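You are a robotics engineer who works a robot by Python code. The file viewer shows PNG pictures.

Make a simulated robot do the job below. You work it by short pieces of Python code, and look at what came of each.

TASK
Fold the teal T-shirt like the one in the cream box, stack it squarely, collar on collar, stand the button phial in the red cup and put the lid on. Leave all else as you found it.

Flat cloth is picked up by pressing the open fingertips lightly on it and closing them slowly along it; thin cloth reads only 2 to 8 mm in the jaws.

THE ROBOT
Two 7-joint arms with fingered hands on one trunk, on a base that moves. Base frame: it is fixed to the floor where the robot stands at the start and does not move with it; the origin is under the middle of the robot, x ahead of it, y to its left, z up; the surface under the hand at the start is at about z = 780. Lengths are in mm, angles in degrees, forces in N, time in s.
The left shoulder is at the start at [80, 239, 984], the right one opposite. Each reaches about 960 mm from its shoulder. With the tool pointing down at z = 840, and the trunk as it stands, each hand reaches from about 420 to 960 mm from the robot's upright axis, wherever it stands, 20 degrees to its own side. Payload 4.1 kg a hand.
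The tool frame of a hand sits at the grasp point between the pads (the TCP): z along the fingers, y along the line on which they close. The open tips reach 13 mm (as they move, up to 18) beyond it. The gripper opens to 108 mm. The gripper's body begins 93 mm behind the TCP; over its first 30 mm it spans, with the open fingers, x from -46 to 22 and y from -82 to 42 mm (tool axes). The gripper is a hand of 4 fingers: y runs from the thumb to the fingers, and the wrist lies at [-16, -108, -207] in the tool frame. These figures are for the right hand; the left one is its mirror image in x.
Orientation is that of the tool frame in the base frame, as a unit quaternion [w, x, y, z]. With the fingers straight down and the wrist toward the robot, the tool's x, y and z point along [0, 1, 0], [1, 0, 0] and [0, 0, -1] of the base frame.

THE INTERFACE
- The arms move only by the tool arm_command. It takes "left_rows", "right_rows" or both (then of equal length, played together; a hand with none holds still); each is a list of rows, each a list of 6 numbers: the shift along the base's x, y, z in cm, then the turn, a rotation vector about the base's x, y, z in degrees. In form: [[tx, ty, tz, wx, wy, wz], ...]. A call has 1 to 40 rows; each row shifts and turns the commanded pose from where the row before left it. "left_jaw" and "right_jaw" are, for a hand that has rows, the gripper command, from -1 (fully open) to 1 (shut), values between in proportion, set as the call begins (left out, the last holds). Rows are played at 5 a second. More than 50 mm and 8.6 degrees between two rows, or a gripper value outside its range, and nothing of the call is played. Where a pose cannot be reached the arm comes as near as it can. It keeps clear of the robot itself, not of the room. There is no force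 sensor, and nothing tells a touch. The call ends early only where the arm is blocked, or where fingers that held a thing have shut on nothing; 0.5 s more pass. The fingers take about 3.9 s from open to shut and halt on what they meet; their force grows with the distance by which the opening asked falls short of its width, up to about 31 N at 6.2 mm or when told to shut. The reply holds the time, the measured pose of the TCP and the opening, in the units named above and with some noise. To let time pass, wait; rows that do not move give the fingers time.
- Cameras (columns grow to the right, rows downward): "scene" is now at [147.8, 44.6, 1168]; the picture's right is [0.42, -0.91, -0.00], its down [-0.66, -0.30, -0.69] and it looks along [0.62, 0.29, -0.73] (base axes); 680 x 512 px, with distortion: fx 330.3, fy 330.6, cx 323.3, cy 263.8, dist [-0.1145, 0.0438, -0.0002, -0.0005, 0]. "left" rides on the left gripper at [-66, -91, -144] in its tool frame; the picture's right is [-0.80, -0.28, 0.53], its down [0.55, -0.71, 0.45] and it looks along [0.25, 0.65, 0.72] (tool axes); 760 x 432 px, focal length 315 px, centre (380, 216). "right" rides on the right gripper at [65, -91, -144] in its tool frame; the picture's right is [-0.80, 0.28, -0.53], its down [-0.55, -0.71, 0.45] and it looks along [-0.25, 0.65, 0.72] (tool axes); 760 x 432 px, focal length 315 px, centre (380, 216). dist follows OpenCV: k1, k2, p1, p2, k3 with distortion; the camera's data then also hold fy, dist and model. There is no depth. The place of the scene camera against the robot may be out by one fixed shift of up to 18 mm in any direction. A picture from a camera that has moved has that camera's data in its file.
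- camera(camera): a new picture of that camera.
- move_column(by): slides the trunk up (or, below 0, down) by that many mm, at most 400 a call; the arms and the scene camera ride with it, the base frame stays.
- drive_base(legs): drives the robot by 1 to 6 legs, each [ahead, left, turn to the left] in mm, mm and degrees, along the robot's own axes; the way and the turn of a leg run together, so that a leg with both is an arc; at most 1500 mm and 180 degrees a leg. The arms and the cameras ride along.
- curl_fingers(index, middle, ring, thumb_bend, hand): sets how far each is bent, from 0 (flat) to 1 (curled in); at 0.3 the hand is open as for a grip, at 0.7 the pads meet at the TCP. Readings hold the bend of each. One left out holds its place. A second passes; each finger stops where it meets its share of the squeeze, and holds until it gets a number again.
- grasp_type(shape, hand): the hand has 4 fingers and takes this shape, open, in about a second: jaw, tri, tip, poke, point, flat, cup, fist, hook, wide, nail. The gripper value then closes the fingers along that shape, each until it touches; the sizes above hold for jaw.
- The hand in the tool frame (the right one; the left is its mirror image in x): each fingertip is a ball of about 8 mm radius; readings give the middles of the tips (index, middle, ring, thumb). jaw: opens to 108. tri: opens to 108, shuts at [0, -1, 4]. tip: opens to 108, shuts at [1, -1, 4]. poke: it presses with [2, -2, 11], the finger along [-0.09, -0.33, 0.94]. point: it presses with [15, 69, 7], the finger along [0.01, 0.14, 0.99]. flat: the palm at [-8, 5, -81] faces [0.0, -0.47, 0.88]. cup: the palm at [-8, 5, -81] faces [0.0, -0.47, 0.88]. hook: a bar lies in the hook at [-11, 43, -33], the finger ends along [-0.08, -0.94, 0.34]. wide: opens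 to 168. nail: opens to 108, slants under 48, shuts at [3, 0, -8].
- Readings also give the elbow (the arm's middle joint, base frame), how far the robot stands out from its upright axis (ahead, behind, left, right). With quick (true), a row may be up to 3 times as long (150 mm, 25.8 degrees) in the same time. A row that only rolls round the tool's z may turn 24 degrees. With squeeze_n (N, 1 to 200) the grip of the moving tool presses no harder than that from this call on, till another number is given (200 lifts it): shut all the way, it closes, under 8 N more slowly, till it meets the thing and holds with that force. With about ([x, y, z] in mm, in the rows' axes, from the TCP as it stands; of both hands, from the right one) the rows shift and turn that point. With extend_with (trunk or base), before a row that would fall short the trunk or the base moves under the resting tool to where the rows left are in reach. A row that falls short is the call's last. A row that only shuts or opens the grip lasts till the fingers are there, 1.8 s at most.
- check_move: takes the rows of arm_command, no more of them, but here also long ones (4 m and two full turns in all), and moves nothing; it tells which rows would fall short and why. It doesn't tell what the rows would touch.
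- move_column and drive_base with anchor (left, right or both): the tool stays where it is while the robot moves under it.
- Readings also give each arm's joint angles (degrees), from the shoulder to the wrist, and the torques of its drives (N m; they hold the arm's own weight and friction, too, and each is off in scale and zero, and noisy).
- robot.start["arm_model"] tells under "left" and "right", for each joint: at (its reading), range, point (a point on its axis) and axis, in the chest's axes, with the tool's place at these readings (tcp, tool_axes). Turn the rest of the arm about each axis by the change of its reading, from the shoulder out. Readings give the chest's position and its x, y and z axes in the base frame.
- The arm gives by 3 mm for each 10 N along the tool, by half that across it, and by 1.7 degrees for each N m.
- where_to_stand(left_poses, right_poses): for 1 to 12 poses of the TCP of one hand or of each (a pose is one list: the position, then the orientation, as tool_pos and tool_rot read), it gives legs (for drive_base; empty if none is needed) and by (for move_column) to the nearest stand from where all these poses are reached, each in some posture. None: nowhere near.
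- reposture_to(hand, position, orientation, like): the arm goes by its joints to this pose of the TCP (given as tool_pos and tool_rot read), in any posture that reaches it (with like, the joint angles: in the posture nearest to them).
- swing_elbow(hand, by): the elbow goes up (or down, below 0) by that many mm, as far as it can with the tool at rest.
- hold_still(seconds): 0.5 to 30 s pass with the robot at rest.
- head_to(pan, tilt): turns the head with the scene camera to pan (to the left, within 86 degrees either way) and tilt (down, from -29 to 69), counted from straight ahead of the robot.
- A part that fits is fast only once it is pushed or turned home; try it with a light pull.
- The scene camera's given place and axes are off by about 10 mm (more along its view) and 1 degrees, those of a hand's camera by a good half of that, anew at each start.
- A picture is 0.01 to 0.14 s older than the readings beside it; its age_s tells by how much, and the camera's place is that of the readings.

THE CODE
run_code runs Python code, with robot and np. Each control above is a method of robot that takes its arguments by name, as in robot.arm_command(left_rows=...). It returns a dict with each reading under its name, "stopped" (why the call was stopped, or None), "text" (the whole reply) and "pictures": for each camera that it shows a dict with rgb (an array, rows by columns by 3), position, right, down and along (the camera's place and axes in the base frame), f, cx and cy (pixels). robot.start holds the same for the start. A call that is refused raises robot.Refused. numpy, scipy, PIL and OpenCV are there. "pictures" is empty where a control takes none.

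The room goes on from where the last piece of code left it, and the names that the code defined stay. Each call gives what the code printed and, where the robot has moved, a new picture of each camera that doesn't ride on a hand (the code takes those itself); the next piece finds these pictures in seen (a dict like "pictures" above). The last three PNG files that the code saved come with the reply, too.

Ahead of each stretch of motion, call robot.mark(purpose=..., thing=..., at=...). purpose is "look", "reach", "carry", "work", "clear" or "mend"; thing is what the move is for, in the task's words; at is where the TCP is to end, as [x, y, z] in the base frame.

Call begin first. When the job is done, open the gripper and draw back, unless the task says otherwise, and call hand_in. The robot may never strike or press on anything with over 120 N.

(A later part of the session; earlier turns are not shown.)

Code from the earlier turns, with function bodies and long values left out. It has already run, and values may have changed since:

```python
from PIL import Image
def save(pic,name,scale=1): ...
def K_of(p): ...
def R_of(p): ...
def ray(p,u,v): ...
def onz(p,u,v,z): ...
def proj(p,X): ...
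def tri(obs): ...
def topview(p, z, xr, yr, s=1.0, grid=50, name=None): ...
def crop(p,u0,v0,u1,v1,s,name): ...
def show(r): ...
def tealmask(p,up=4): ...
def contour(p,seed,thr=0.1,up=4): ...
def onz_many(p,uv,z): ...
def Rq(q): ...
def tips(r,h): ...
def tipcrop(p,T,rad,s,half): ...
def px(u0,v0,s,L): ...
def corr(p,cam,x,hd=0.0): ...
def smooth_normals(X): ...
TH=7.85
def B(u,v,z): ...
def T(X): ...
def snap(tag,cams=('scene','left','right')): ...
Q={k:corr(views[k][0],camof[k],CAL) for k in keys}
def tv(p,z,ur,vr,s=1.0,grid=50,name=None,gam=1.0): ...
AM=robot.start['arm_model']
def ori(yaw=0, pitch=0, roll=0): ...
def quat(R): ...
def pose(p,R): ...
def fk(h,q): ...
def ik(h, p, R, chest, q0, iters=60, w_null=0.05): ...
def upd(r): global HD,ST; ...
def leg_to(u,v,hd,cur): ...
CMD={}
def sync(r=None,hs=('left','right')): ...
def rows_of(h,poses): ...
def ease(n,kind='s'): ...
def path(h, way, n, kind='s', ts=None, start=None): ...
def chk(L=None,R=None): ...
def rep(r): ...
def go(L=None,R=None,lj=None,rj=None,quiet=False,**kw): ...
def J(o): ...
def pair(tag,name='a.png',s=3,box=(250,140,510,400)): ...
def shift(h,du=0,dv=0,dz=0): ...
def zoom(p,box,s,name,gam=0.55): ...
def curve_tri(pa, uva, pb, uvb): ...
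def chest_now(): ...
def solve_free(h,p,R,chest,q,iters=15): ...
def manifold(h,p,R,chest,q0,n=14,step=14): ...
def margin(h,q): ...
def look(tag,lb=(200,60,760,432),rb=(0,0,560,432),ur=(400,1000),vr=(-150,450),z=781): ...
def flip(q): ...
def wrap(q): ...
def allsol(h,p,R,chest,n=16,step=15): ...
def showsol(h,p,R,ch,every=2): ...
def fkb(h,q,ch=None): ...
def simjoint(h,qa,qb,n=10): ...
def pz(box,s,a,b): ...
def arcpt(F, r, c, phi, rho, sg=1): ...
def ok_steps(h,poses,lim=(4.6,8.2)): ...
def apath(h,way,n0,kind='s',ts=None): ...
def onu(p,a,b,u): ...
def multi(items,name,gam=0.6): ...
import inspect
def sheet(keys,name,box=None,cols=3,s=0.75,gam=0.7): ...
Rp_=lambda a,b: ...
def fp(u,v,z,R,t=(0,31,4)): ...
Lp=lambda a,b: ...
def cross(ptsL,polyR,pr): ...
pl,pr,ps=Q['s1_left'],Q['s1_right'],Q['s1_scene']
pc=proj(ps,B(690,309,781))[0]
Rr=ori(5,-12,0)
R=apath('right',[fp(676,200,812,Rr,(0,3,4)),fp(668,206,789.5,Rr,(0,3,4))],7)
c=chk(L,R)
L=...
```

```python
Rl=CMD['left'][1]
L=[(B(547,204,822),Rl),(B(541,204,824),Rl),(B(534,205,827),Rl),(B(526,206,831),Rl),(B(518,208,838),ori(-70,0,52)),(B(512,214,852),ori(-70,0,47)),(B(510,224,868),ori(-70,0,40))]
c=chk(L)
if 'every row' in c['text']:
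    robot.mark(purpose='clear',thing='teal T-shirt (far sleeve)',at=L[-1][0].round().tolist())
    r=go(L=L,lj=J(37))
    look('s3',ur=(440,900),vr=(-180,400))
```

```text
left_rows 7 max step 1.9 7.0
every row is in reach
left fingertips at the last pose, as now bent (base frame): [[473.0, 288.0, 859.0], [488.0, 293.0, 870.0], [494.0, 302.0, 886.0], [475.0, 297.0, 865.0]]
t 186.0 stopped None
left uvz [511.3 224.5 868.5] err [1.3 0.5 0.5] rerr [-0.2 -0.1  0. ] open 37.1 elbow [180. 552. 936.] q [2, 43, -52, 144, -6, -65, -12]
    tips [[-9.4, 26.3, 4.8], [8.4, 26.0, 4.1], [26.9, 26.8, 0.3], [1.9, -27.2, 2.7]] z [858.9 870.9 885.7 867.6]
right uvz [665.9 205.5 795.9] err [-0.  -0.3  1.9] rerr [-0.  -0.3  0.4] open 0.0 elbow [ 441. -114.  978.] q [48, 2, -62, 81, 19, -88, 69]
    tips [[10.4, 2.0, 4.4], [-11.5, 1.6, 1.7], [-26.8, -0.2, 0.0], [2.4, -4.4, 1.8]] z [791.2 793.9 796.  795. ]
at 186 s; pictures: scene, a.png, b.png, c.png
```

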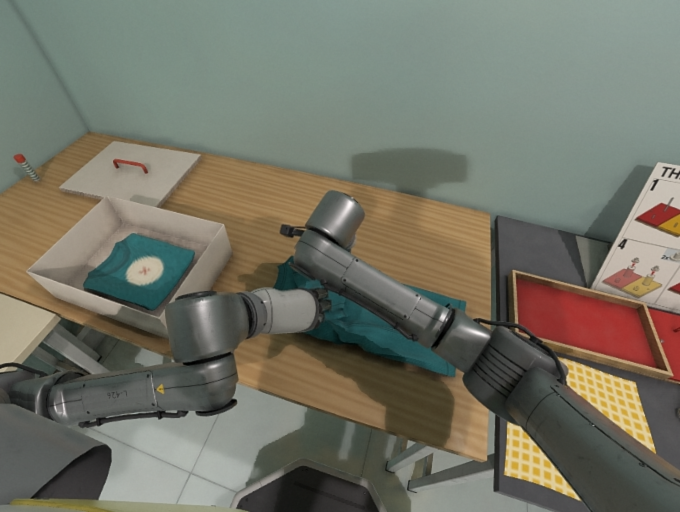

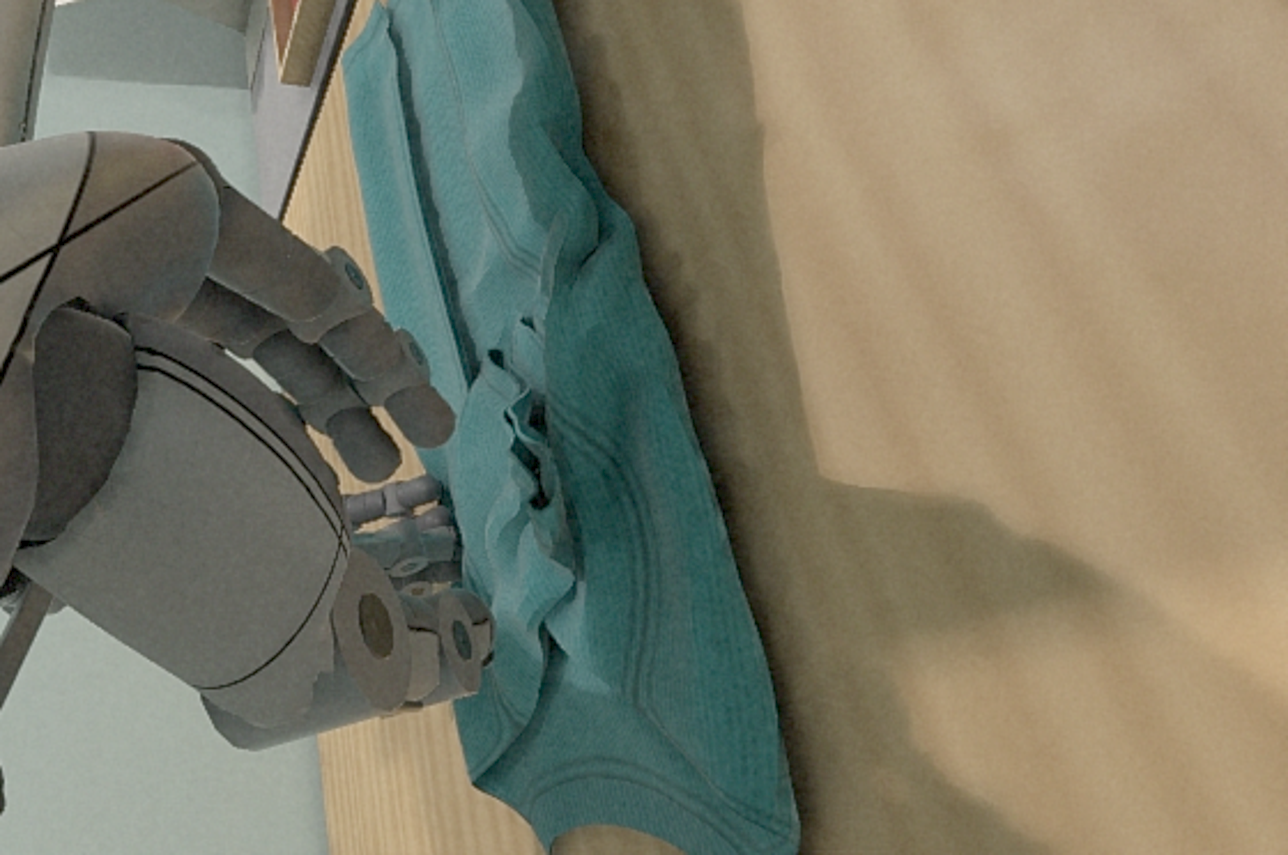

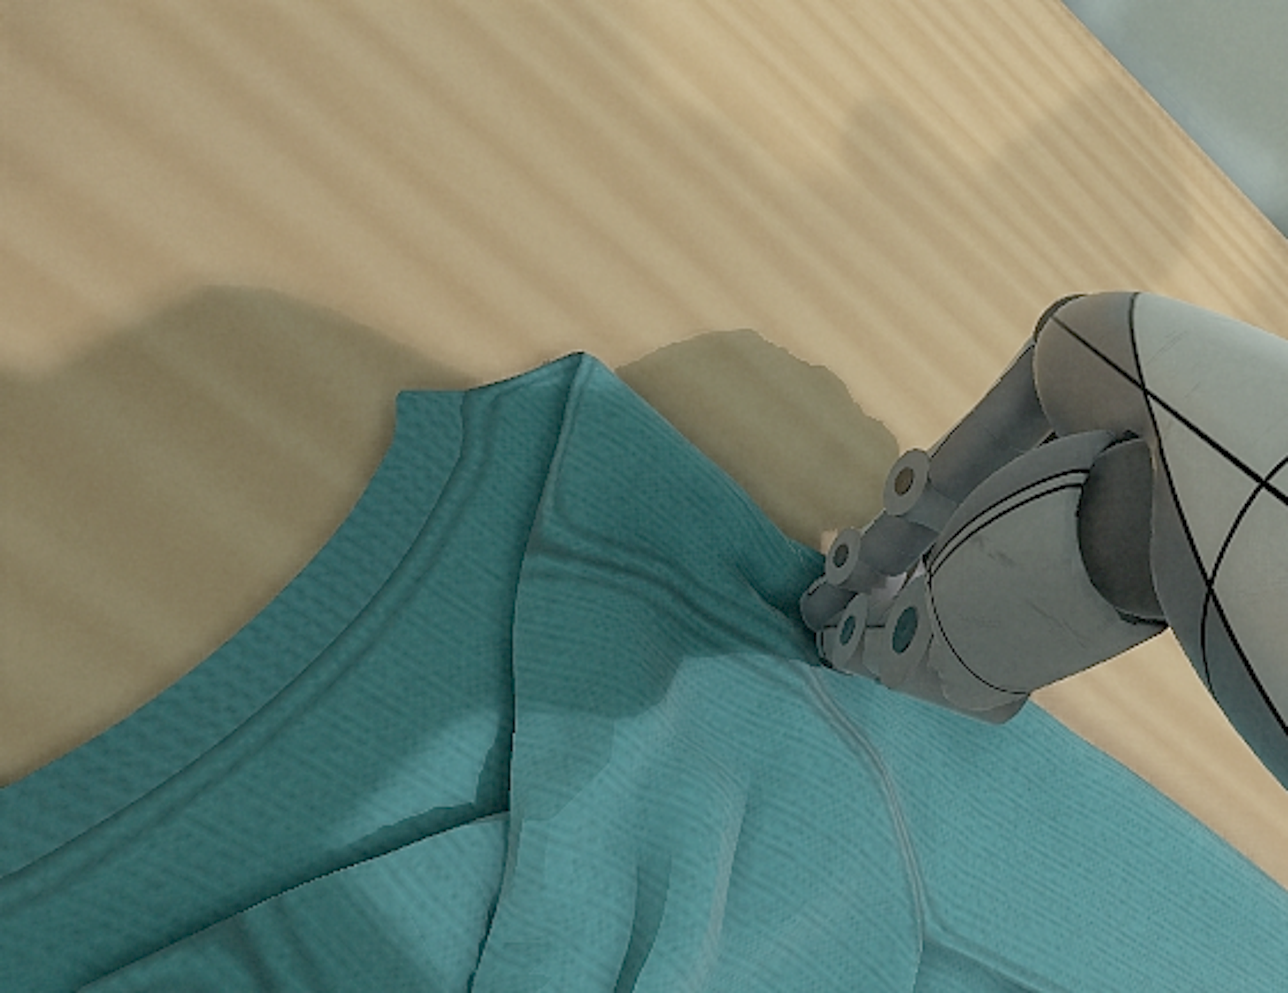

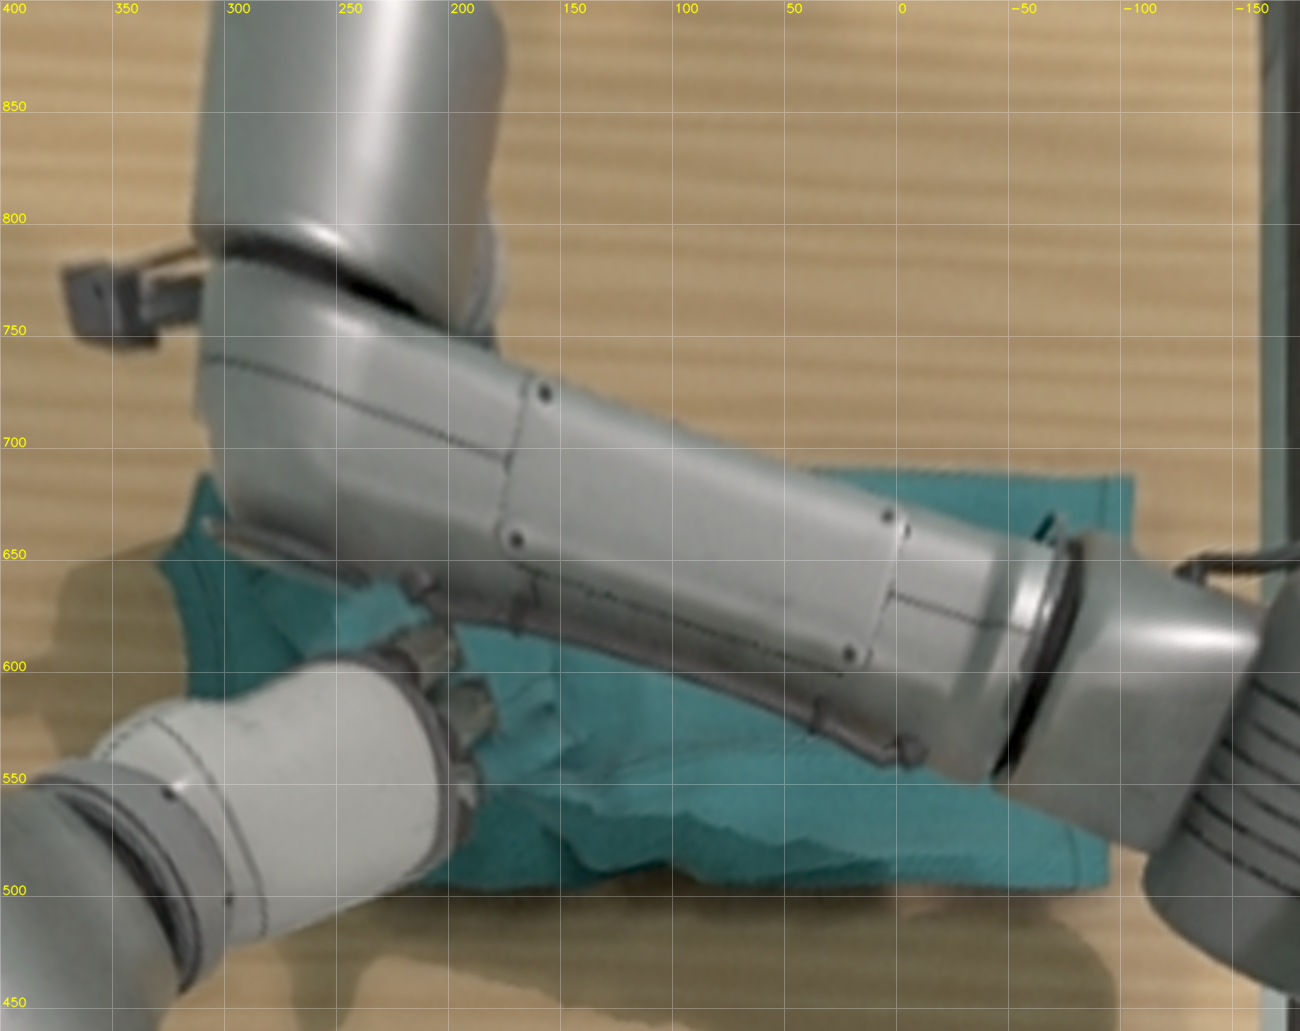

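```python
for h in AM: 
    print(h); 
    for k,v in AM[h].items(): print('  ',k,np.round(v,2).tolist())
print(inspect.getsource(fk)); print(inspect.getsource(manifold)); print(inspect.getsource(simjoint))
tv(Q['b_scene'],781,(400,1000),(-180,420),2,50,'a.png',0.8)
tv(Q['s3_scene'],799,(380,700),(420,820),3,20,'b.png',0.8)
```

```text
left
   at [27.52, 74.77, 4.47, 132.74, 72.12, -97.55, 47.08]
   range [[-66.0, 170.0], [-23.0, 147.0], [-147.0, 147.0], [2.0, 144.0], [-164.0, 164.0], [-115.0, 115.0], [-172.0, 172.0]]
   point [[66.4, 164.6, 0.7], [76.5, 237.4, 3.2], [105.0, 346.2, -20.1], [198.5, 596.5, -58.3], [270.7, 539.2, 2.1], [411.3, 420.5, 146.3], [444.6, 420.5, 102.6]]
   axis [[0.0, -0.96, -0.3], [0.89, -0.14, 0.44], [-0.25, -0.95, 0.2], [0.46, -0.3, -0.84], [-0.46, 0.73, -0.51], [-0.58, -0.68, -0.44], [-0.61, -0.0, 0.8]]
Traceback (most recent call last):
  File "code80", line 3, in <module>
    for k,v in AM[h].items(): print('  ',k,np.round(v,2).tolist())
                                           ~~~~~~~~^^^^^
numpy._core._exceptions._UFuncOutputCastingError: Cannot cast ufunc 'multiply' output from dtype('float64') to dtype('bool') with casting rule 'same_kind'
at 186 s; pictures: none, as the robot has not moved
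```

```python
for h in AM: 
    print(h); 
    for k,v in AM[h].items(): print('  ',k,v)
tv(Q['b_scene'],781,(400,1000),(-180,420),2,50,'a.png',0.8)
tv(Q['s3_scene'],799,(380,700),(420,820),3,20,'b.png',0.8)
```

```text
left
   at [27.52, 74.77, 4.47, 132.74, 72.12, -97.55, 47.08]
   range [[-66.0, 170.0], [-23.0, 147.0], [-147.0, 147.0], [2.0, 144.0], [-164.0, 164.0], [-115.0, 115.0], [-172.0, 172.0]]
   point [[66.4, 164.6, 0.7], [76.5, 237.4, 3.2], [105.0, 346.2, -20.1], [198.5, 596.5, -58.3], [270.7, 539.2, 2.1], [411.3, 420.5, 146.3], [444.6, 420.5, 102.6]]
   axis [[0.0011, -0.955, -0.2966], [0.8852, -0.1371, 0.4445], [-0.2485, -0.9472, 0.2028], [0.4611, -0.2998, -0.8352], [-0.4569, 0.7266, -0.5131], [-0.5823, -0.6804, -0.445], [-0.6065, -0.0009, 0.7951]]
   slides [False, False, False, False, False, False, False]
   tcp [520.7, 404.5, -60.0]
   tool_axes [[0.0001, 1.0, 0.0012], [1.0, -0.0001, 0.0059], [0.0059, 0.0012, -1.0]]
right
   at [88.93, 53.83, -55.28, 112.93, -109.97, 96.29, -105.8]
   range [[-66.0, 170.0], [-23.0, 147.0], [-147.0, 147.0], [2.0, 144.0], [-164.0, 164.0], [-115.0, 115.0], [-172.0, 172.0]]
   point [[66.4, -166.8, 0.4], [88.1, -234.1, 20.7], [180.2, -300.1, 39.6], [410.8, -429.1, 94.5], [455.9, -335.0, 130.1], [439.2, -102.5, 148.6], [472.6, -102.5, 104.9]]
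   axis [[-0.0011, -0.9557, 0.2944], [-0.0153, -0.2944, -0.9556], [0.8016, -0.5748, 0.1643], [-0.3279, -0.193, 0.9248], [0.1481, 0.9563, 0.252], [-0.765, 0.2723, -0.5836], [0.6068, 0.001, -0.7949]]
   slides [False, False, False, False, False, False, False]
   tcp [548.7, -86.1, -57.7]
   tool_axes [[-0.0006, 1.0, 0.0008], [1.0, 0.0006, 0.0062], [0.0062, 0.0008, -1.0]]
at 186 s; pictures: a.png, b.png
```

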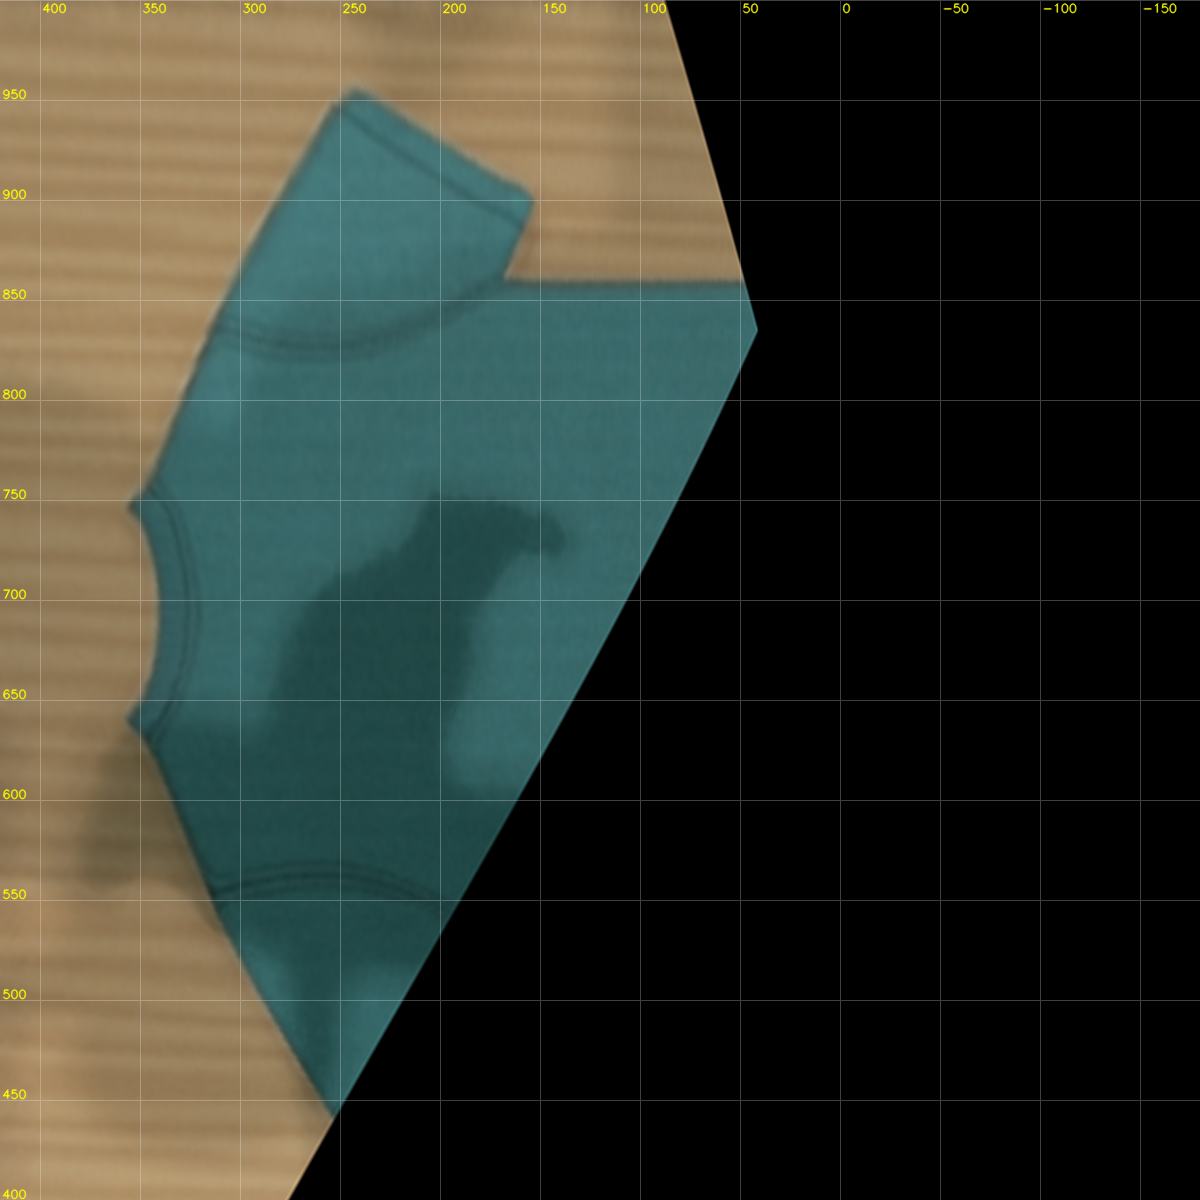

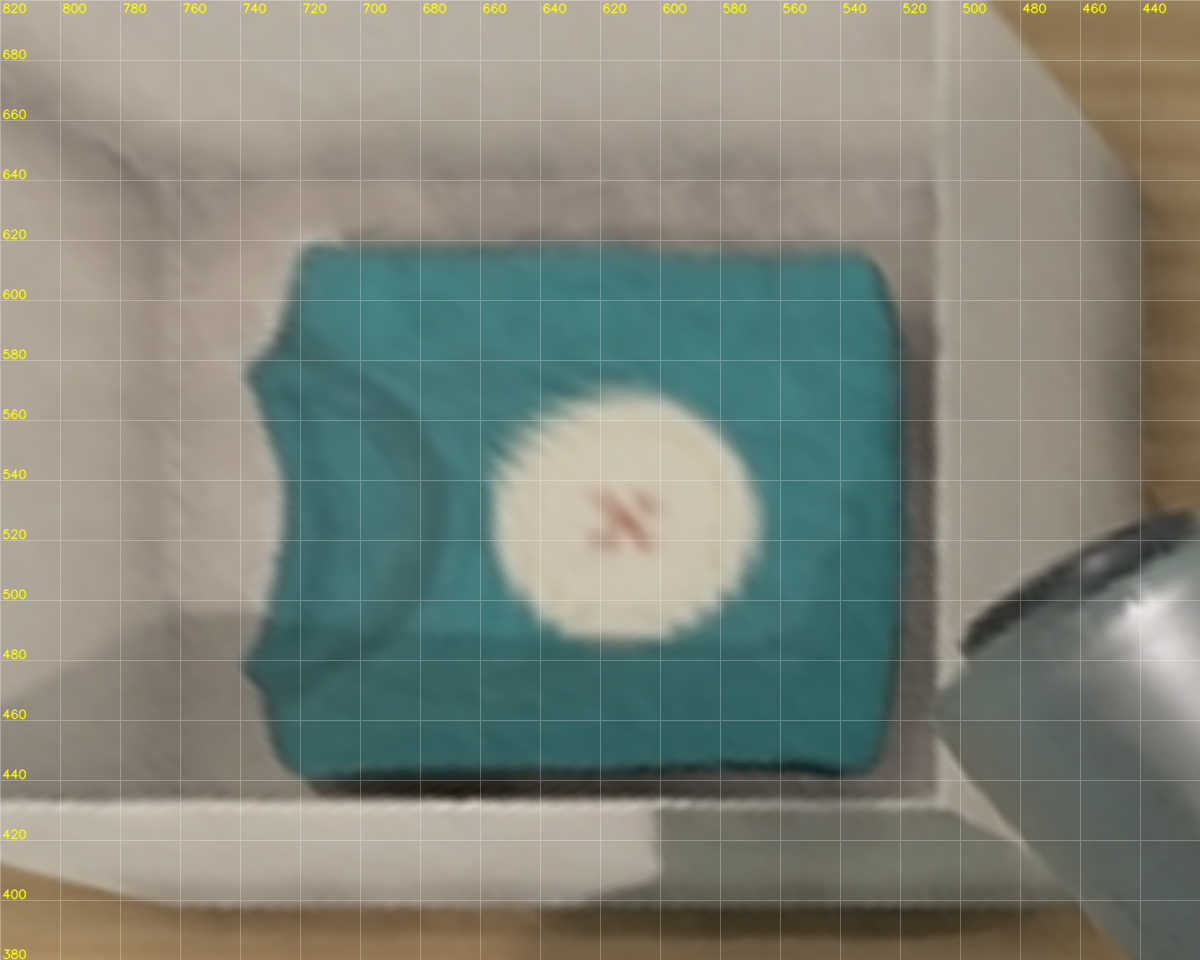

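```python
ims=[]
for k in ['a_scene','i_scene','s3_scene']:
    tv(Q[k],781,(400,950),(-180,400),1.2,50,'t.png',0.8); ims.append(Image.open('t.png').copy())
S=Image.new('RGB',(sum(i.width for i in ims),ims[0].height)); x=0
for i in ims: S.paste(i,(x,0)); x+=i.width
S.save('a.png')
sheet([c+'_scene' for c in ['r','s','t','u','v','w','x','y']],'b.png',(220,180,520,400),4,1.5)
```

```text
Traceback (most recent call last):
  File "code82", line 7, in <module>
    sheet([c+'_scene' for c in ['r','s','t','u','v','w','x','y']],'b.png',(220,180,520,400),4,1.5)
    ~~~~~^^^^^^^^^^^^^^^^^^^^^^^^^^^^^^^^^^^^^^^^^^^^^^^^^^^^^^^^^^^^^^^^^^^^^^^^^^^^^^^^^^^^^^^^^
  File "code62", line 4, in sheet
    im=Image.fromarray(np.asarray(Q[k]['rgb']).astype(np.uint8))
                                  ~^^^
KeyError: 's_scene'
at 186 s; pictures: t.png
```

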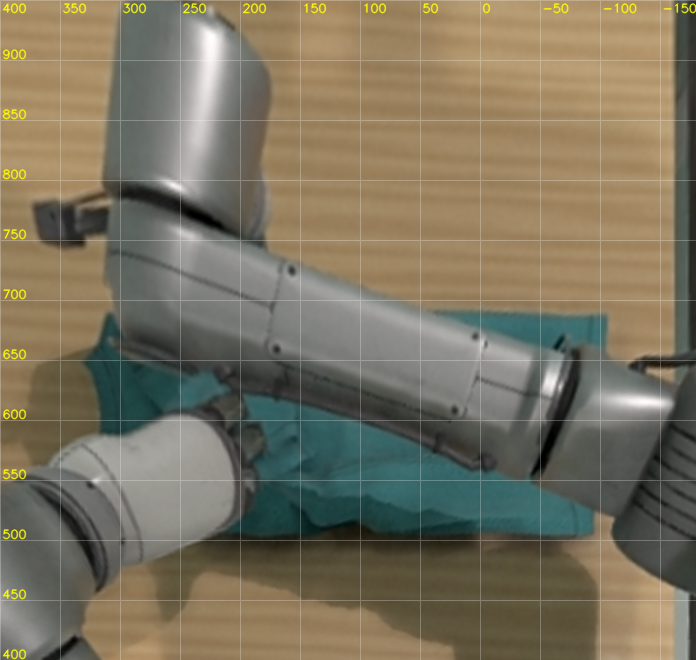

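View a.png

```text
The path a.png is not an absolute path, it should start with `/`. Maybe you meant /a.png?
```

```python
S.save('a.png')
import os; print(os.getcwd())
```

```text
/workdir/runs/start0
at 186 s; pictures: none, as the robot has not moved
```

```python
S.save('cmp1.png')
```

```text
at 186 s; pictures: none, as the robot has not moved
```

```python
ims=[]
for k in ['a_scene','i_scene','r0_scene']:
    tv(Q[k],781,(400,950),(-180,400),1.1,50,'t.png',0.8); ims.append(Image.open('t.png').copy())
S_=Image.new('RGB',(sum(i.width for i in ims),ims[0].height)); x=0
for i in ims: S_.paste(i,(x,0)); x+=i.width
S_.save('a.png'); print(S_.size)
```

```text
(1914, 605)
at 186 s; pictures: t.png, a.png
```

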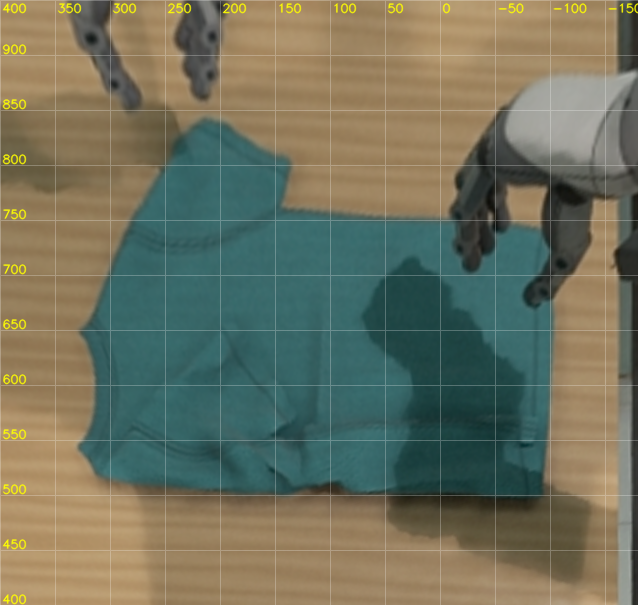

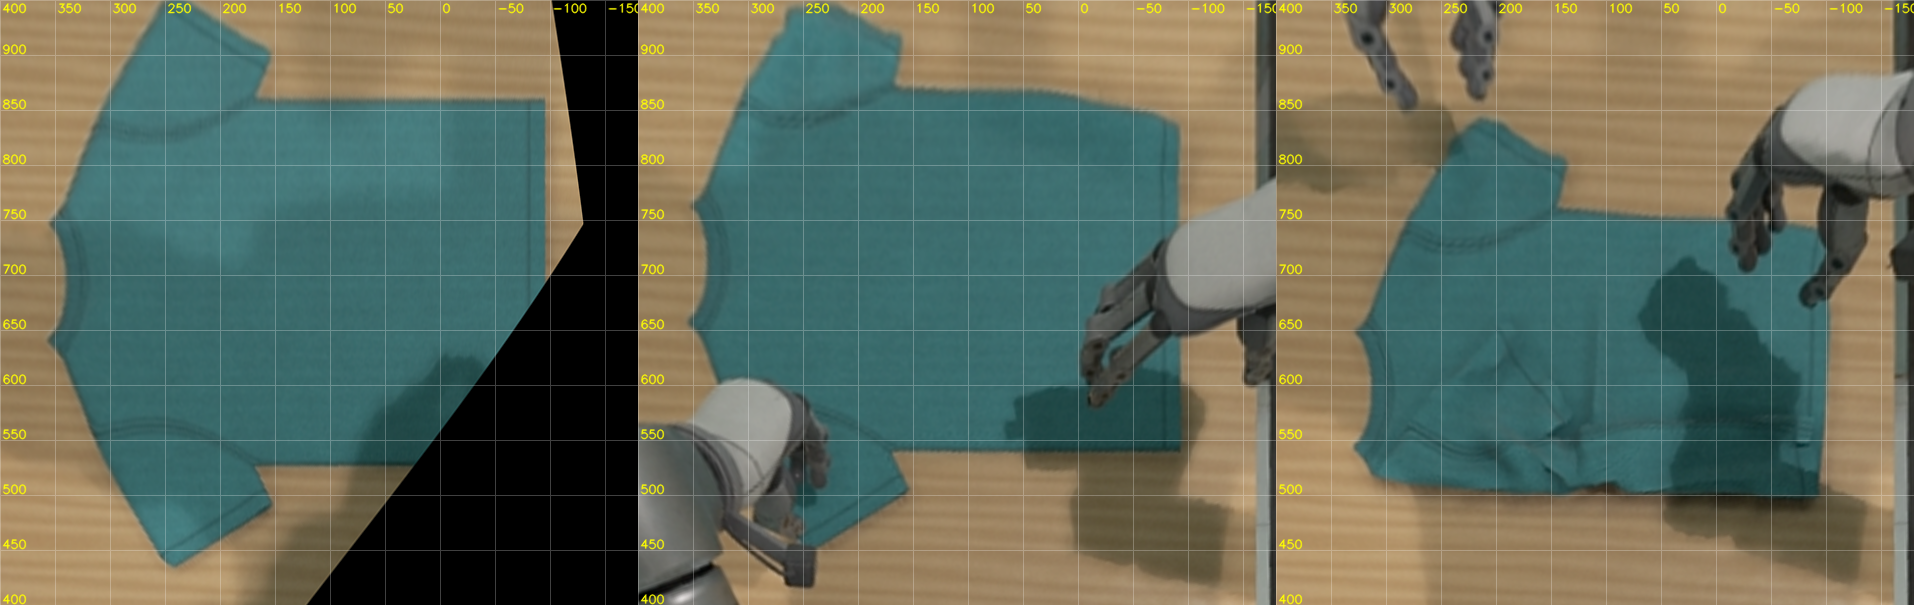

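```python
import time
def chest_at(u,v,hd,z): 
    return (B(u+4*np.cos(np.radians(hd)),v+4*np.sin(np.radians(hd)),z),TH+hd)
def feas(h,p,R,ch,seeds):
    out=[]
    for q0 in seeds:
        q,Jm,pts=solve_free(h,p,R,ch,q0,40)
        for qq,pp in manifold(h,p,R,ch,q,n=12,step=14):
            qq=(qq+180)%360-180
            t,R_,_=fkb(h,qq,ch)
            if np.linalg.norm(t-p)<2: out.append((margin(h,qq),qq,pp))
    out.sort(key=lambda x:-x[0]); return out
seedA=[np.array([45,30,-45,100,20,-80,60.])]
t0=time.time()
for z in (1230,1400):
  for (u,v,hd) in [(80,330,-40),(80,400,-30),(120,400,-55),(120,400,-70),(40,400,0)]:
    ch=chest_at(u,v,hd,z); print('chest',u,v,hd,z)
    for h,p,R in [('left',B(654,115,800),ori(-108,5)),('right',B(534,115,800),ori(-72,5))]:
        s=[np.array([45,30,-45,100,20,-80,120.]),np.array([80,50,-55,110,-110,90,-20.])] if h=='right' else [np.array([52,41,-48,83,82,-62,-31.])]
        f=feas(h,p,R,ch,s)
        a=[x for x in f if x[1][5]<0]; b=[x for x in f if x[1][5]>=0]
        for g in (a,b):
            if g: print('   ',h,round(g[0][0]),np.round(g[0][1]).astype(int).tolist(),'elbow',T(g[0][2][3]).round())
print(time.time()-t0)
```

```text
chest 80 330 -40 1230
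    left 38 [19, 36, -21, 106, 66, -72, -34] elbow [539. 524. 944.]
    left 27 [78, 61, -120, 108, 70, 1, 5] elbow [ 684.  464. 1247.]
    right 13 [79, 1, -106, 98, 50, -102, 155] elbow [ 338.  -50. 1135.]
    right 20 [86, -3, -100, 78, -125, 94, -42] elbow [ 359.  -23. 1176.]
chest 80 400 -30 1230
    left 54 [45, 33, -53, 90, 75, -54, -29] elbow [ 592.  552. 1023.]
    right 12 [74, 20, -105, 109, 45, -103, 156] elbow [ 346.  -55. 1134.]
    right 32 [93, 12, -115, 89, -116, 82, -32] elbow [ 403.   17. 1240.]
chest 120 400 -55 1230
    left 38 [58, 74, -106, 106, -5, 0, 75] elbow [ 745.  491. 1207.]
    left 40 [58, 74, -105, 104, -15, 2, 85] elbow [ 745.  491. 1206.]
    right 19 [84, -4, -110, 97, 47, -93, 148] elbow [ 295.  -11. 1156.]
    right 18 [82, -5, -95, 80, -136, 93, -55] elbow [ 298.   -4. 1151.]
chest 120 400 -70 1230
    left 31 [17, 90, -69, 113, -5, -1, 70] elbow [ 745.  489. 1209.]
    left 39 [13, 88, -61, 105, -43, 7, 107] elbow [ 743.  494. 1197.]
    right 7 [67, -16, -100, 82, 28, -98, 123] elbow [ 204.   39. 1058.]
    right 5 [72, -18, -84, 71, -153, 95, -74] elbow [ 222.   37. 1091.]
chest 40 400 0 1230
    right 11 [5, -12, -7, 106, -53, -98, 66] elbow [176. 246. 861.]
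    right 27 [82, 46, -114, 106, -121, 88, -20] elbow [ 477.   -3. 1235.]
chest 80 330 -40 1400
    left 61 [27, 40, -51, 83, 79, -40, -47] elbow [ 572.  510. 1142.]
    right 16 [48, -7, -103, 65, 19, -93, 136] elbow [ 250.   18. 1132.]
    right 12 [62, -11, -101, 53, -146, 85, -51] elbow [ 312.   25. 1202.]
chest 80 400 -30 1400
    left 48 [53, 25, -81, 60, 107, -29, -57] elbow [ 586.  478. 1200.]
    right 23 [20, 0, -59, 69, -24, -90, 106] elbow [ 167.  117. 1046.]
    right 27 [70, 4, -115, 65, -132, 78, -38] elbow [ 370.   42. 1250.]
chest 120 400 -55 1400
    left 57 [36, 57, -90, 87, 27, -1, 30] elbow [ 704.  478. 1230.]
    left 62 [33, 56, -85, 77, -22, 9, 76] elbow [ 694.  486. 1213.]
    right 13 [43, -10, -101, 62, 8, -86, 123] elbow [ 200.   81. 1117.]
    right 9 [24, -14, -54, 67, 151, 83, -98] elbow [ 157.  149. 1071.]
chest 120 400 -70 1400
    left 51 [9, 67, -64, 93, 22, -1, 30] elbow [ 707.  477. 1230.]
    left 64 [3, 62, -50, 80, -47, 15, 92] elbow [ 686.  493. 1200.]
    right -2 [44, -25, -110, 46, 11, -76, 118] elbow [ 181.  146. 1135.]
    right -2 [36, -25, -70, 48, 163, 76, -92] elbow [ 173.  157. 1124.]
chest 40 400 0 1400
    right 24 [2, 1, -20, 83, -40, -87, 96] elbow [ 153.  162. 1018.]
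    right 30 [62, 35, -110, 83, -134, 82, -23] elbow [ 454.   25. 1259.]
0.6818122863769531
at 186 s; pictures: none, as the robot has not moved
```

```python
def rel(X,u,v,hd):
    d=T(X)[:2]-[u,v]; a=np.radians(hd); return np.array([np.cos(a)*d[0]+np.sin(a)*d[1],-np.sin(a)*d[0]+np.cos(a)*d[1]])
def best(h,p,R,st,seed):
    ch=chest_at(*st); f=feas(h,p,R,ch,[np.array(seed,float)])
    sg=1 if h=='left' else -1
    f=[x for x in f if x[1][5]<0 and sg*rel(x[2][3],*st[:3])[1]>200]
    return f[0] if f else None
for pitch in (-10,0,15,30):
    res=[]
    for u in (0,80,140):
      for v in (330,410):
        for hd in (0,-15,-30,-45):
          for z in (1230,1320,1410):
            b=best('right',B(535,110,800),ori(-70,pitch),(u,v,hd,z),[45,10,-75,90,10,-90,130])
            if b: res.append((round(b[0]),(u,v,hd,z),np.round(b[1]).astype(int).tolist()))
    res.sort(key=lambda x:-x[0]); print('pitch',pitch)
    for x in res[:5]: print('   ',x)
    print('    low chest:',[x for x in res if x[1][3]==1230][:2])
```

```text
pitch -10
    (37, (0, 410, -15, 1410), [48, 28, -90, 80, 34, -78, 135])
    (36, (0, 410, -30, 1320), [65, 16, -98, 81, 46, -79, 133])
    (35, (80, 410, -30, 1410), [50, 18, -97, 82, 30, -80, 134])
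    (32, (0, 330, -15, 1410), [49, 19, -91, 78, 34, -83, 139])
    (32, (0, 410, 0, 1410), [32, 43, -74, 92, 26, -83, 137])
    low chest: [(32, (0, 410, -30, 1230), [76, 22, -99, 94, 55, -83, 137]), (27, (0, 330, -30, 1230), [76, 13, -97, 92, 56, -88, 142])]
pitch 0
    (30, (0, 410, -15, 1410), [48, 24, -95, 78, 27, -85, 141])
    (29, (0, 410, 0, 1410), [8, 7, -22, 79, -27, -86, 96])
    (29, (0, 410, -30, 1320), [65, 13, -102, 80, 40, -86, 139])
    (29, (140, 410, 0, 1410), [-12, 6, -23, 98, -36, -86, 93])
    (28, (80, 410, -30, 1410), [50, 15, -101, 80, 24, -87, 140])
    low chest: [(25, (0, 410, -30, 1230), [83, 17, -110, 94, 55, -84, 147]), (19, (0, 410, -15, 1230), [74, 37, -105, 108, 49, -91, 153])]
pitch 15
    (28, (0, 410, 0, 1410), [9, 7, -29, 71, -41, -87, 107])
    (28, (80, 410, 0, 1410), [-4, 5, -26, 82, -50, -86, 103])
    (28, (140, 410, 0, 1410), [-12, 7, -30, 90, -51, -87, 105])
    (27, (0, 410, -15, 1410), [23, 5, -52, 60, -28, -88, 114])
    (27, (140, 410, -15, 1410), [-1, 6, -44, 82, -48, -88, 105])
    low chest: [(17, (80, 410, 0, 1230), [-3, -4, -18, 110, -58, -98, 73]), (16, (140, 410, 0, 1230), [-12, -2, -24, 118, -59, -99, 74])]
pitch 30
    (25, (0, 410, 0, 1410), [9, 2, -27, 58, -60, -86, 115])
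    (25, (80, 410, 0, 1410), [-2, 5, -32, 71, -62, -90, 115])
    (25, (140, 410, 0, 1410), [-12, 2, -28, 78, -71, -86, 114])
    (24, (80, 410, -15, 1410), [8, 1, -46, 61, -58, -90, 116])
    (24, (140, 410, -15, 1410), [-2, 1, -42, 69, -67, -87, 113])
    low chest: [(20, (0, 410, 0, 1230), [6, -3, -18, 91, -68, -93, 83]), (18, (80, 410, 0, 1230), [-5, 0, -25, 103, -70, -97, 83])]
at 186 s; pictures: none, as the robot has not moved
```

```python
n=16
Rw=[(B(664,200,825),ori(8,-11,0)),(B(635,90,862),ori(35,-6,0)),(B(545,-50,858),ori(78,0,0)),(B(522,-72,840),ori(90,0,0))]
Lw=[(B(545,235,885),ori(-74,0,27)),(B(630,170,885),ori(-82,0,10)),(B(664,10,868),ori(-88,0,2)),(B(664,-78,842),ori(-90,0,0))]
R=path('right',Rw,n,'s',[0.14,0.42,0.8,1]); L=path('left',Lw,n,'s',[0.25,0.52,0.8,1])
print(ok_steps('right',R),ok_steps('left',L))
for a,b in zip(L,R): print(T(a[0]).round(),T(b[0]).round())
c=chk(L,R)
```

```text
False False
[512. 228. 871.] [666. 206. 800.]
[515. 233. 874.] [665. 204. 810.]
[522. 236. 879.] [665. 202. 820.]
[532. 236. 883.] [663. 194. 832.]
[545. 235. 885.] [657. 170. 844.]
[566. 226. 885.] [647. 132. 856.]
[597. 204. 885.] [636.  93. 862.]
[625. 176. 885.] [620.  57. 862.]
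[643. 140. 884.] [597.  19. 861.]
[655.  88. 879.] [574. -15. 860.]
[662.  37. 872.] [554. -40. 859.]
[665.  -1. 866.] [542. -54. 857.]
[666. -30. 859.] [533. -63. 853.]
[666. -52. 852.] [528. -68. 848.]
[665. -68. 846.] [524. -71. 843.]
[664. -78. 842.] [522. -72. 840.]
left_rows 16 max step 5.36 6.05
right_rows 16 max step 4.42 9.94
every row is in reach
left fingertips at the last pose, as now bent (base frame): [[664.0, -13.0, 838.0], [681.0, -11.0, 839.0], [699.0, -9.0, 843.0], [667.0, 41.0, 840.0]]
right fingertips at the last pose, as now bent (base frame): [[517.0, 0.0, 836.0], [538.0, 2.0, 838.0], [554.0, 3.0, 840.0], [526.0, -5.0, 838.0]]
at 186 s; pictures: scene
```

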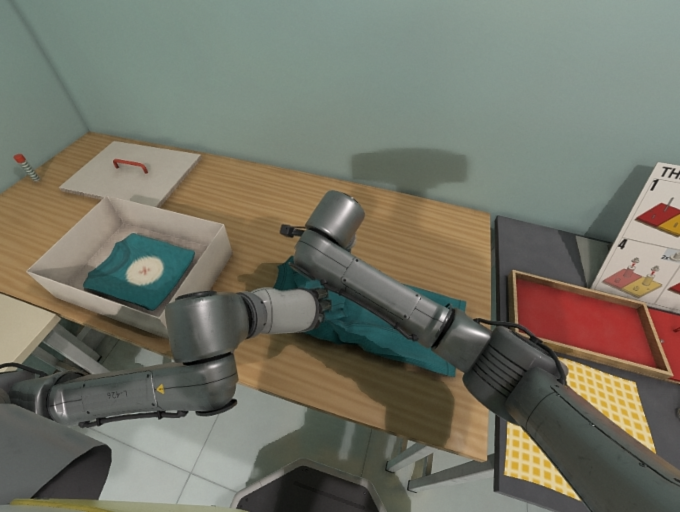

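```python
robot.mark(purpose='reach',thing='teal T-shirt (hem corners)',at=B(522,-72,840).round().tolist())
r=go(R=path('right',[(B(665,200,822),ori(8,-11,0))],3,'lin'),quiet=True)
n=19
R=path('right',Rw[1:],n,'s',[0.33,0.75,1]); L=path('left',Lw,n,'s',[0.24,0.5,0.8,1])
print(ok_steps('right',R,(4.9,8.5)),ok_steps('left',L,(4.9,8.5)))
c=chk(L,R)
if 'every row' in c['text']:
    r=go(L=L,R=R,rj=J(38))
    look('s4',ur=(440,760),vr=(-180,400))
```

```text
True True
left_rows 19 max step 4.29 5.26
right_rows 19 max step 3.46 7.6
every row is in reach
left fingertips at the last pose, as now bent (base frame): [[664.0, -13.0, 838.0], [681.0, -11.0, 839.0], [699.0, -9.0, 843.0], [667.0, 41.0, 840.0]]
right fingertips at the last pose, as now bent (base frame): [[518.0, 2.0, 835.0], [537.0, 3.0, 837.0], [554.0, 5.0, 840.0], [526.0, -5.0, 838.0]]
t 192.3 stopped None
left uvz [664.9 -77.5 842.3] err [0.9 0.5 0.3] rerr [-0.  -0.2  0.1] open 37.1 elbow [ 532.  336. 1127.] q [71, 21, -80, 88, 80, -43, -13]
    tips [[-9.4, 26.3, 4.8], [8.4, 26.0, 4.1], [26.9, 26.8, 0.3], [1.9, -27.2, 2.7]] z [837.5 838.2 842.1 839.6]
right uvz [522.6 -73.  840. ] err [ 0.6 -1.   0. ] rerr [ 0.4  0.2 -0.3] open 37.4 elbow [ 350. -468. 1088.] q [36, 60, -59, 131, 73, -53, -21]
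    tips [[9.0, 26.8, 4.6], [-8.5, 25.2, 4.5], [-27.6, 27.0, -0.4], [-1.4, -26.5, 3.5]] z [835.6 835.6 840.5 836.3]
at 192 s; pictures: scene, a.png, b.png, c.png
```

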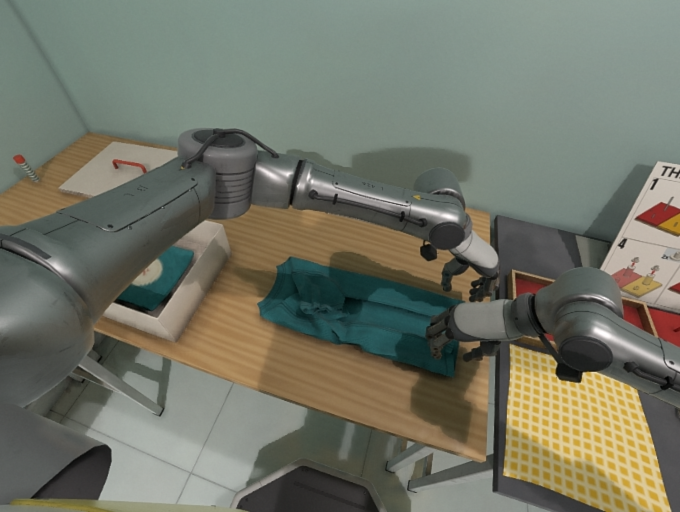

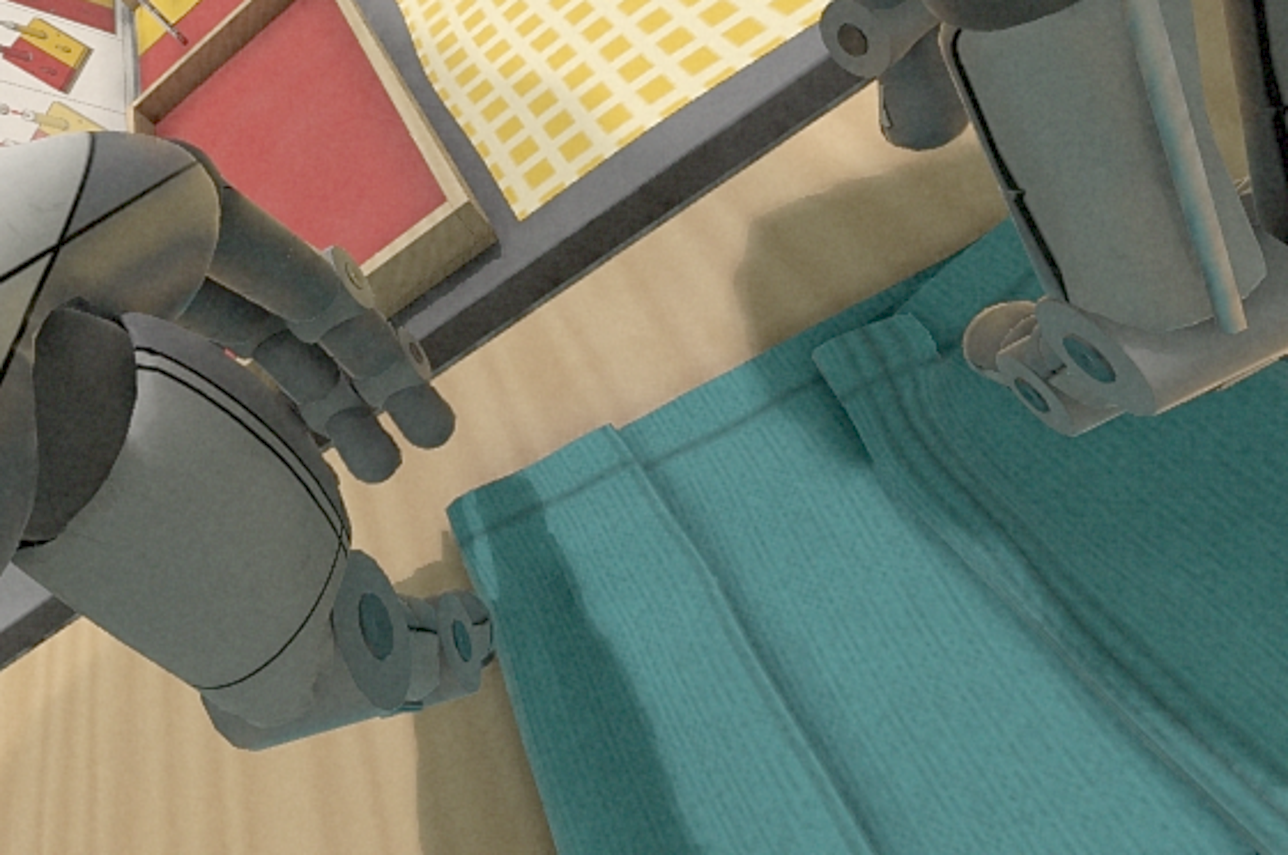

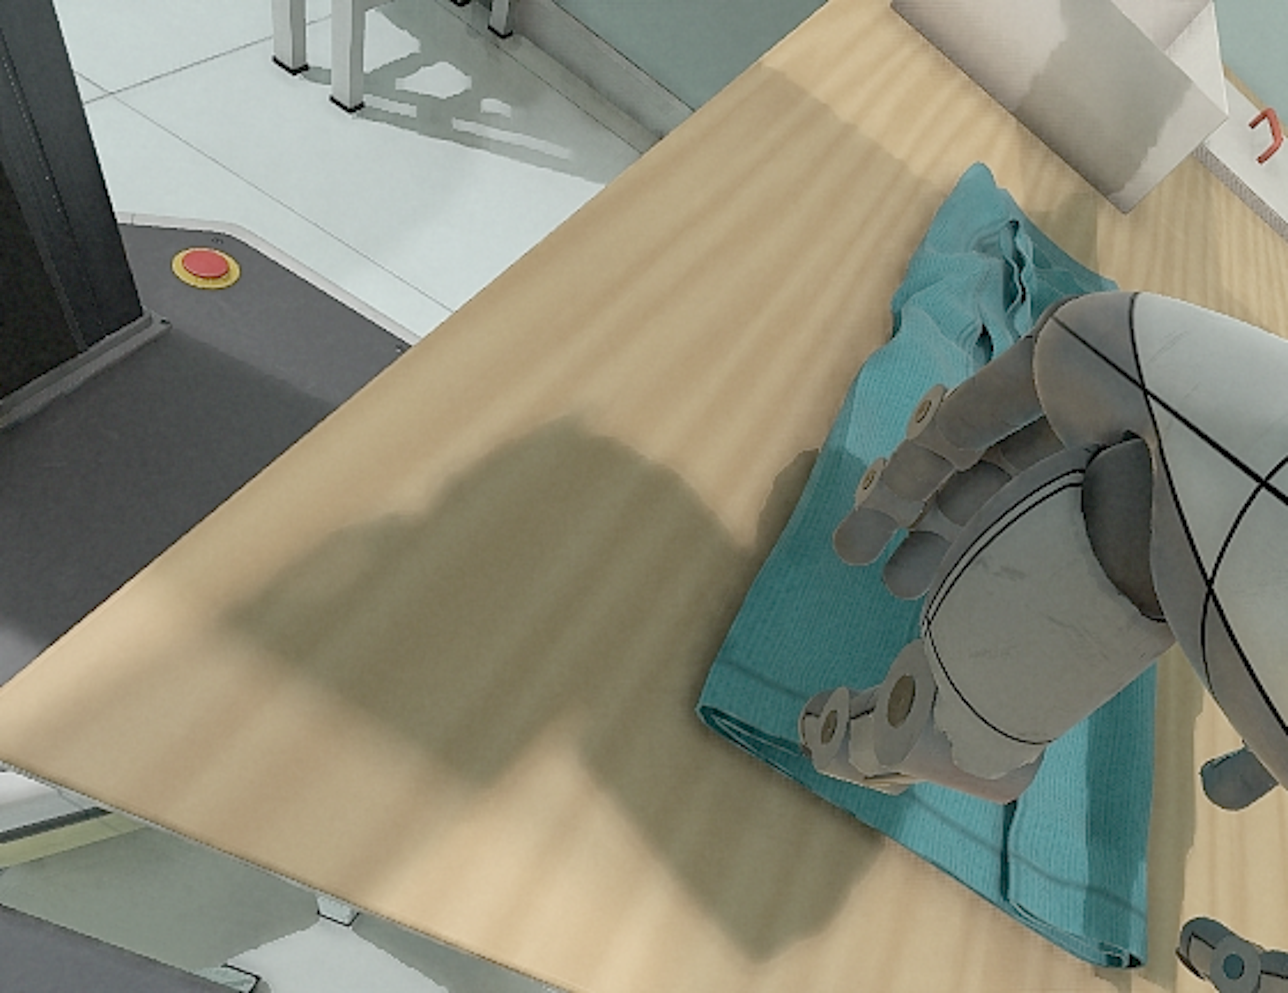

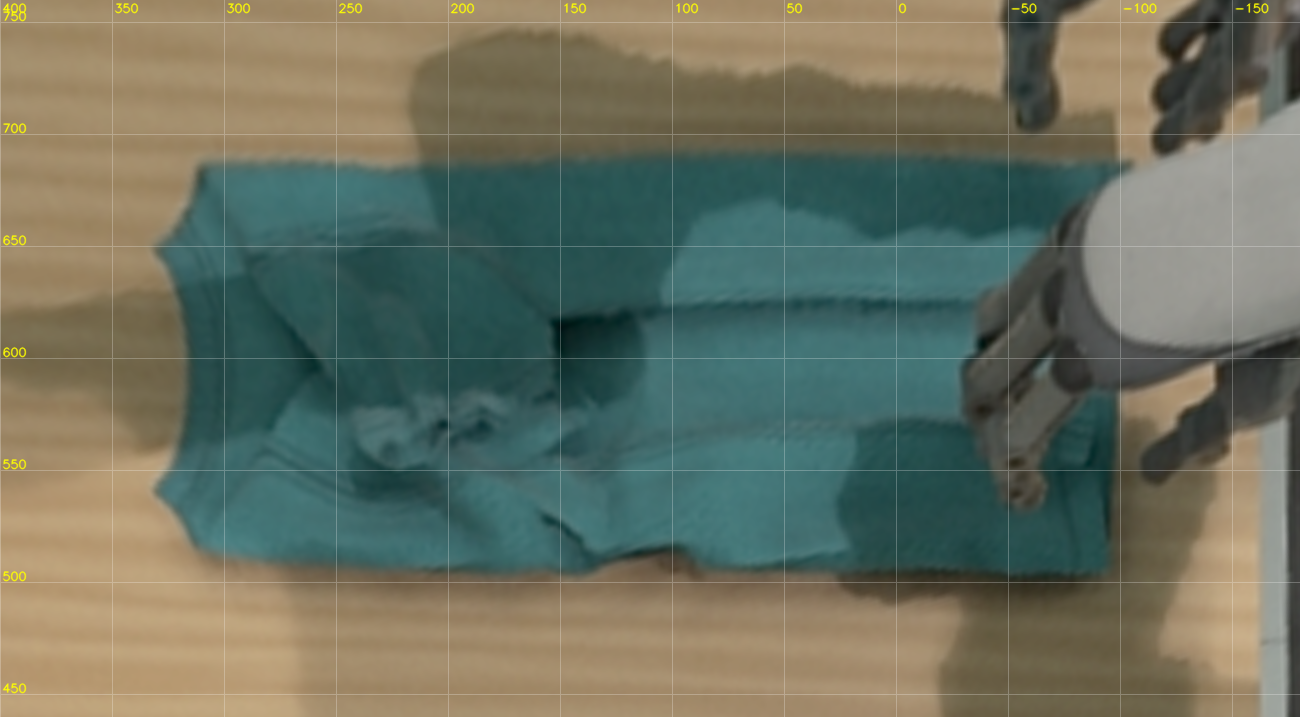

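```python
pl,pr,ps=Q['s4_left'],Q['s4_right'],Q['s4_scene']
Lp=lambda a,b:(pl,200+a/2.3,60+b/2.3); Rp_=lambda a,b:(pr,a/2.3,b/2.3)
print('far corner',*[(T(X),res) for X,res in [tri([Lp(447,508),Rp_(1143,964)])]])
print('far flap corner',*[(T(X),res) for X,res in [tri([Lp(610,424),Rp_(1008,902)])]])
pc=proj(ps,B(504,-95,781))[0]
print('near corner',*[(T(X),res) for X,res in [tri([(ps,*pc),Rp_(697,710)])]])
tv(pr,784,(470,720),(-130,0),5,20,'a.png',0.6)
tv(pl,784,(470,720),(-130,0),5,20,'b.png',0.6)
zoom(pr,(290,280,510,432),6,'c.png',0.55)
```

```text
far corner (array([ 674.3, -101.8,  797.5]), array([0.3, 0.3]))
far flap corner (array([ 620.5, -101.6,  790.6]), array([0.9, 0.9]))
near corner (array([502.6, -93.3, 786. ]), array([0.9, 0.9]))
at 192 s; pictures: a.png, b.png, c.png
```

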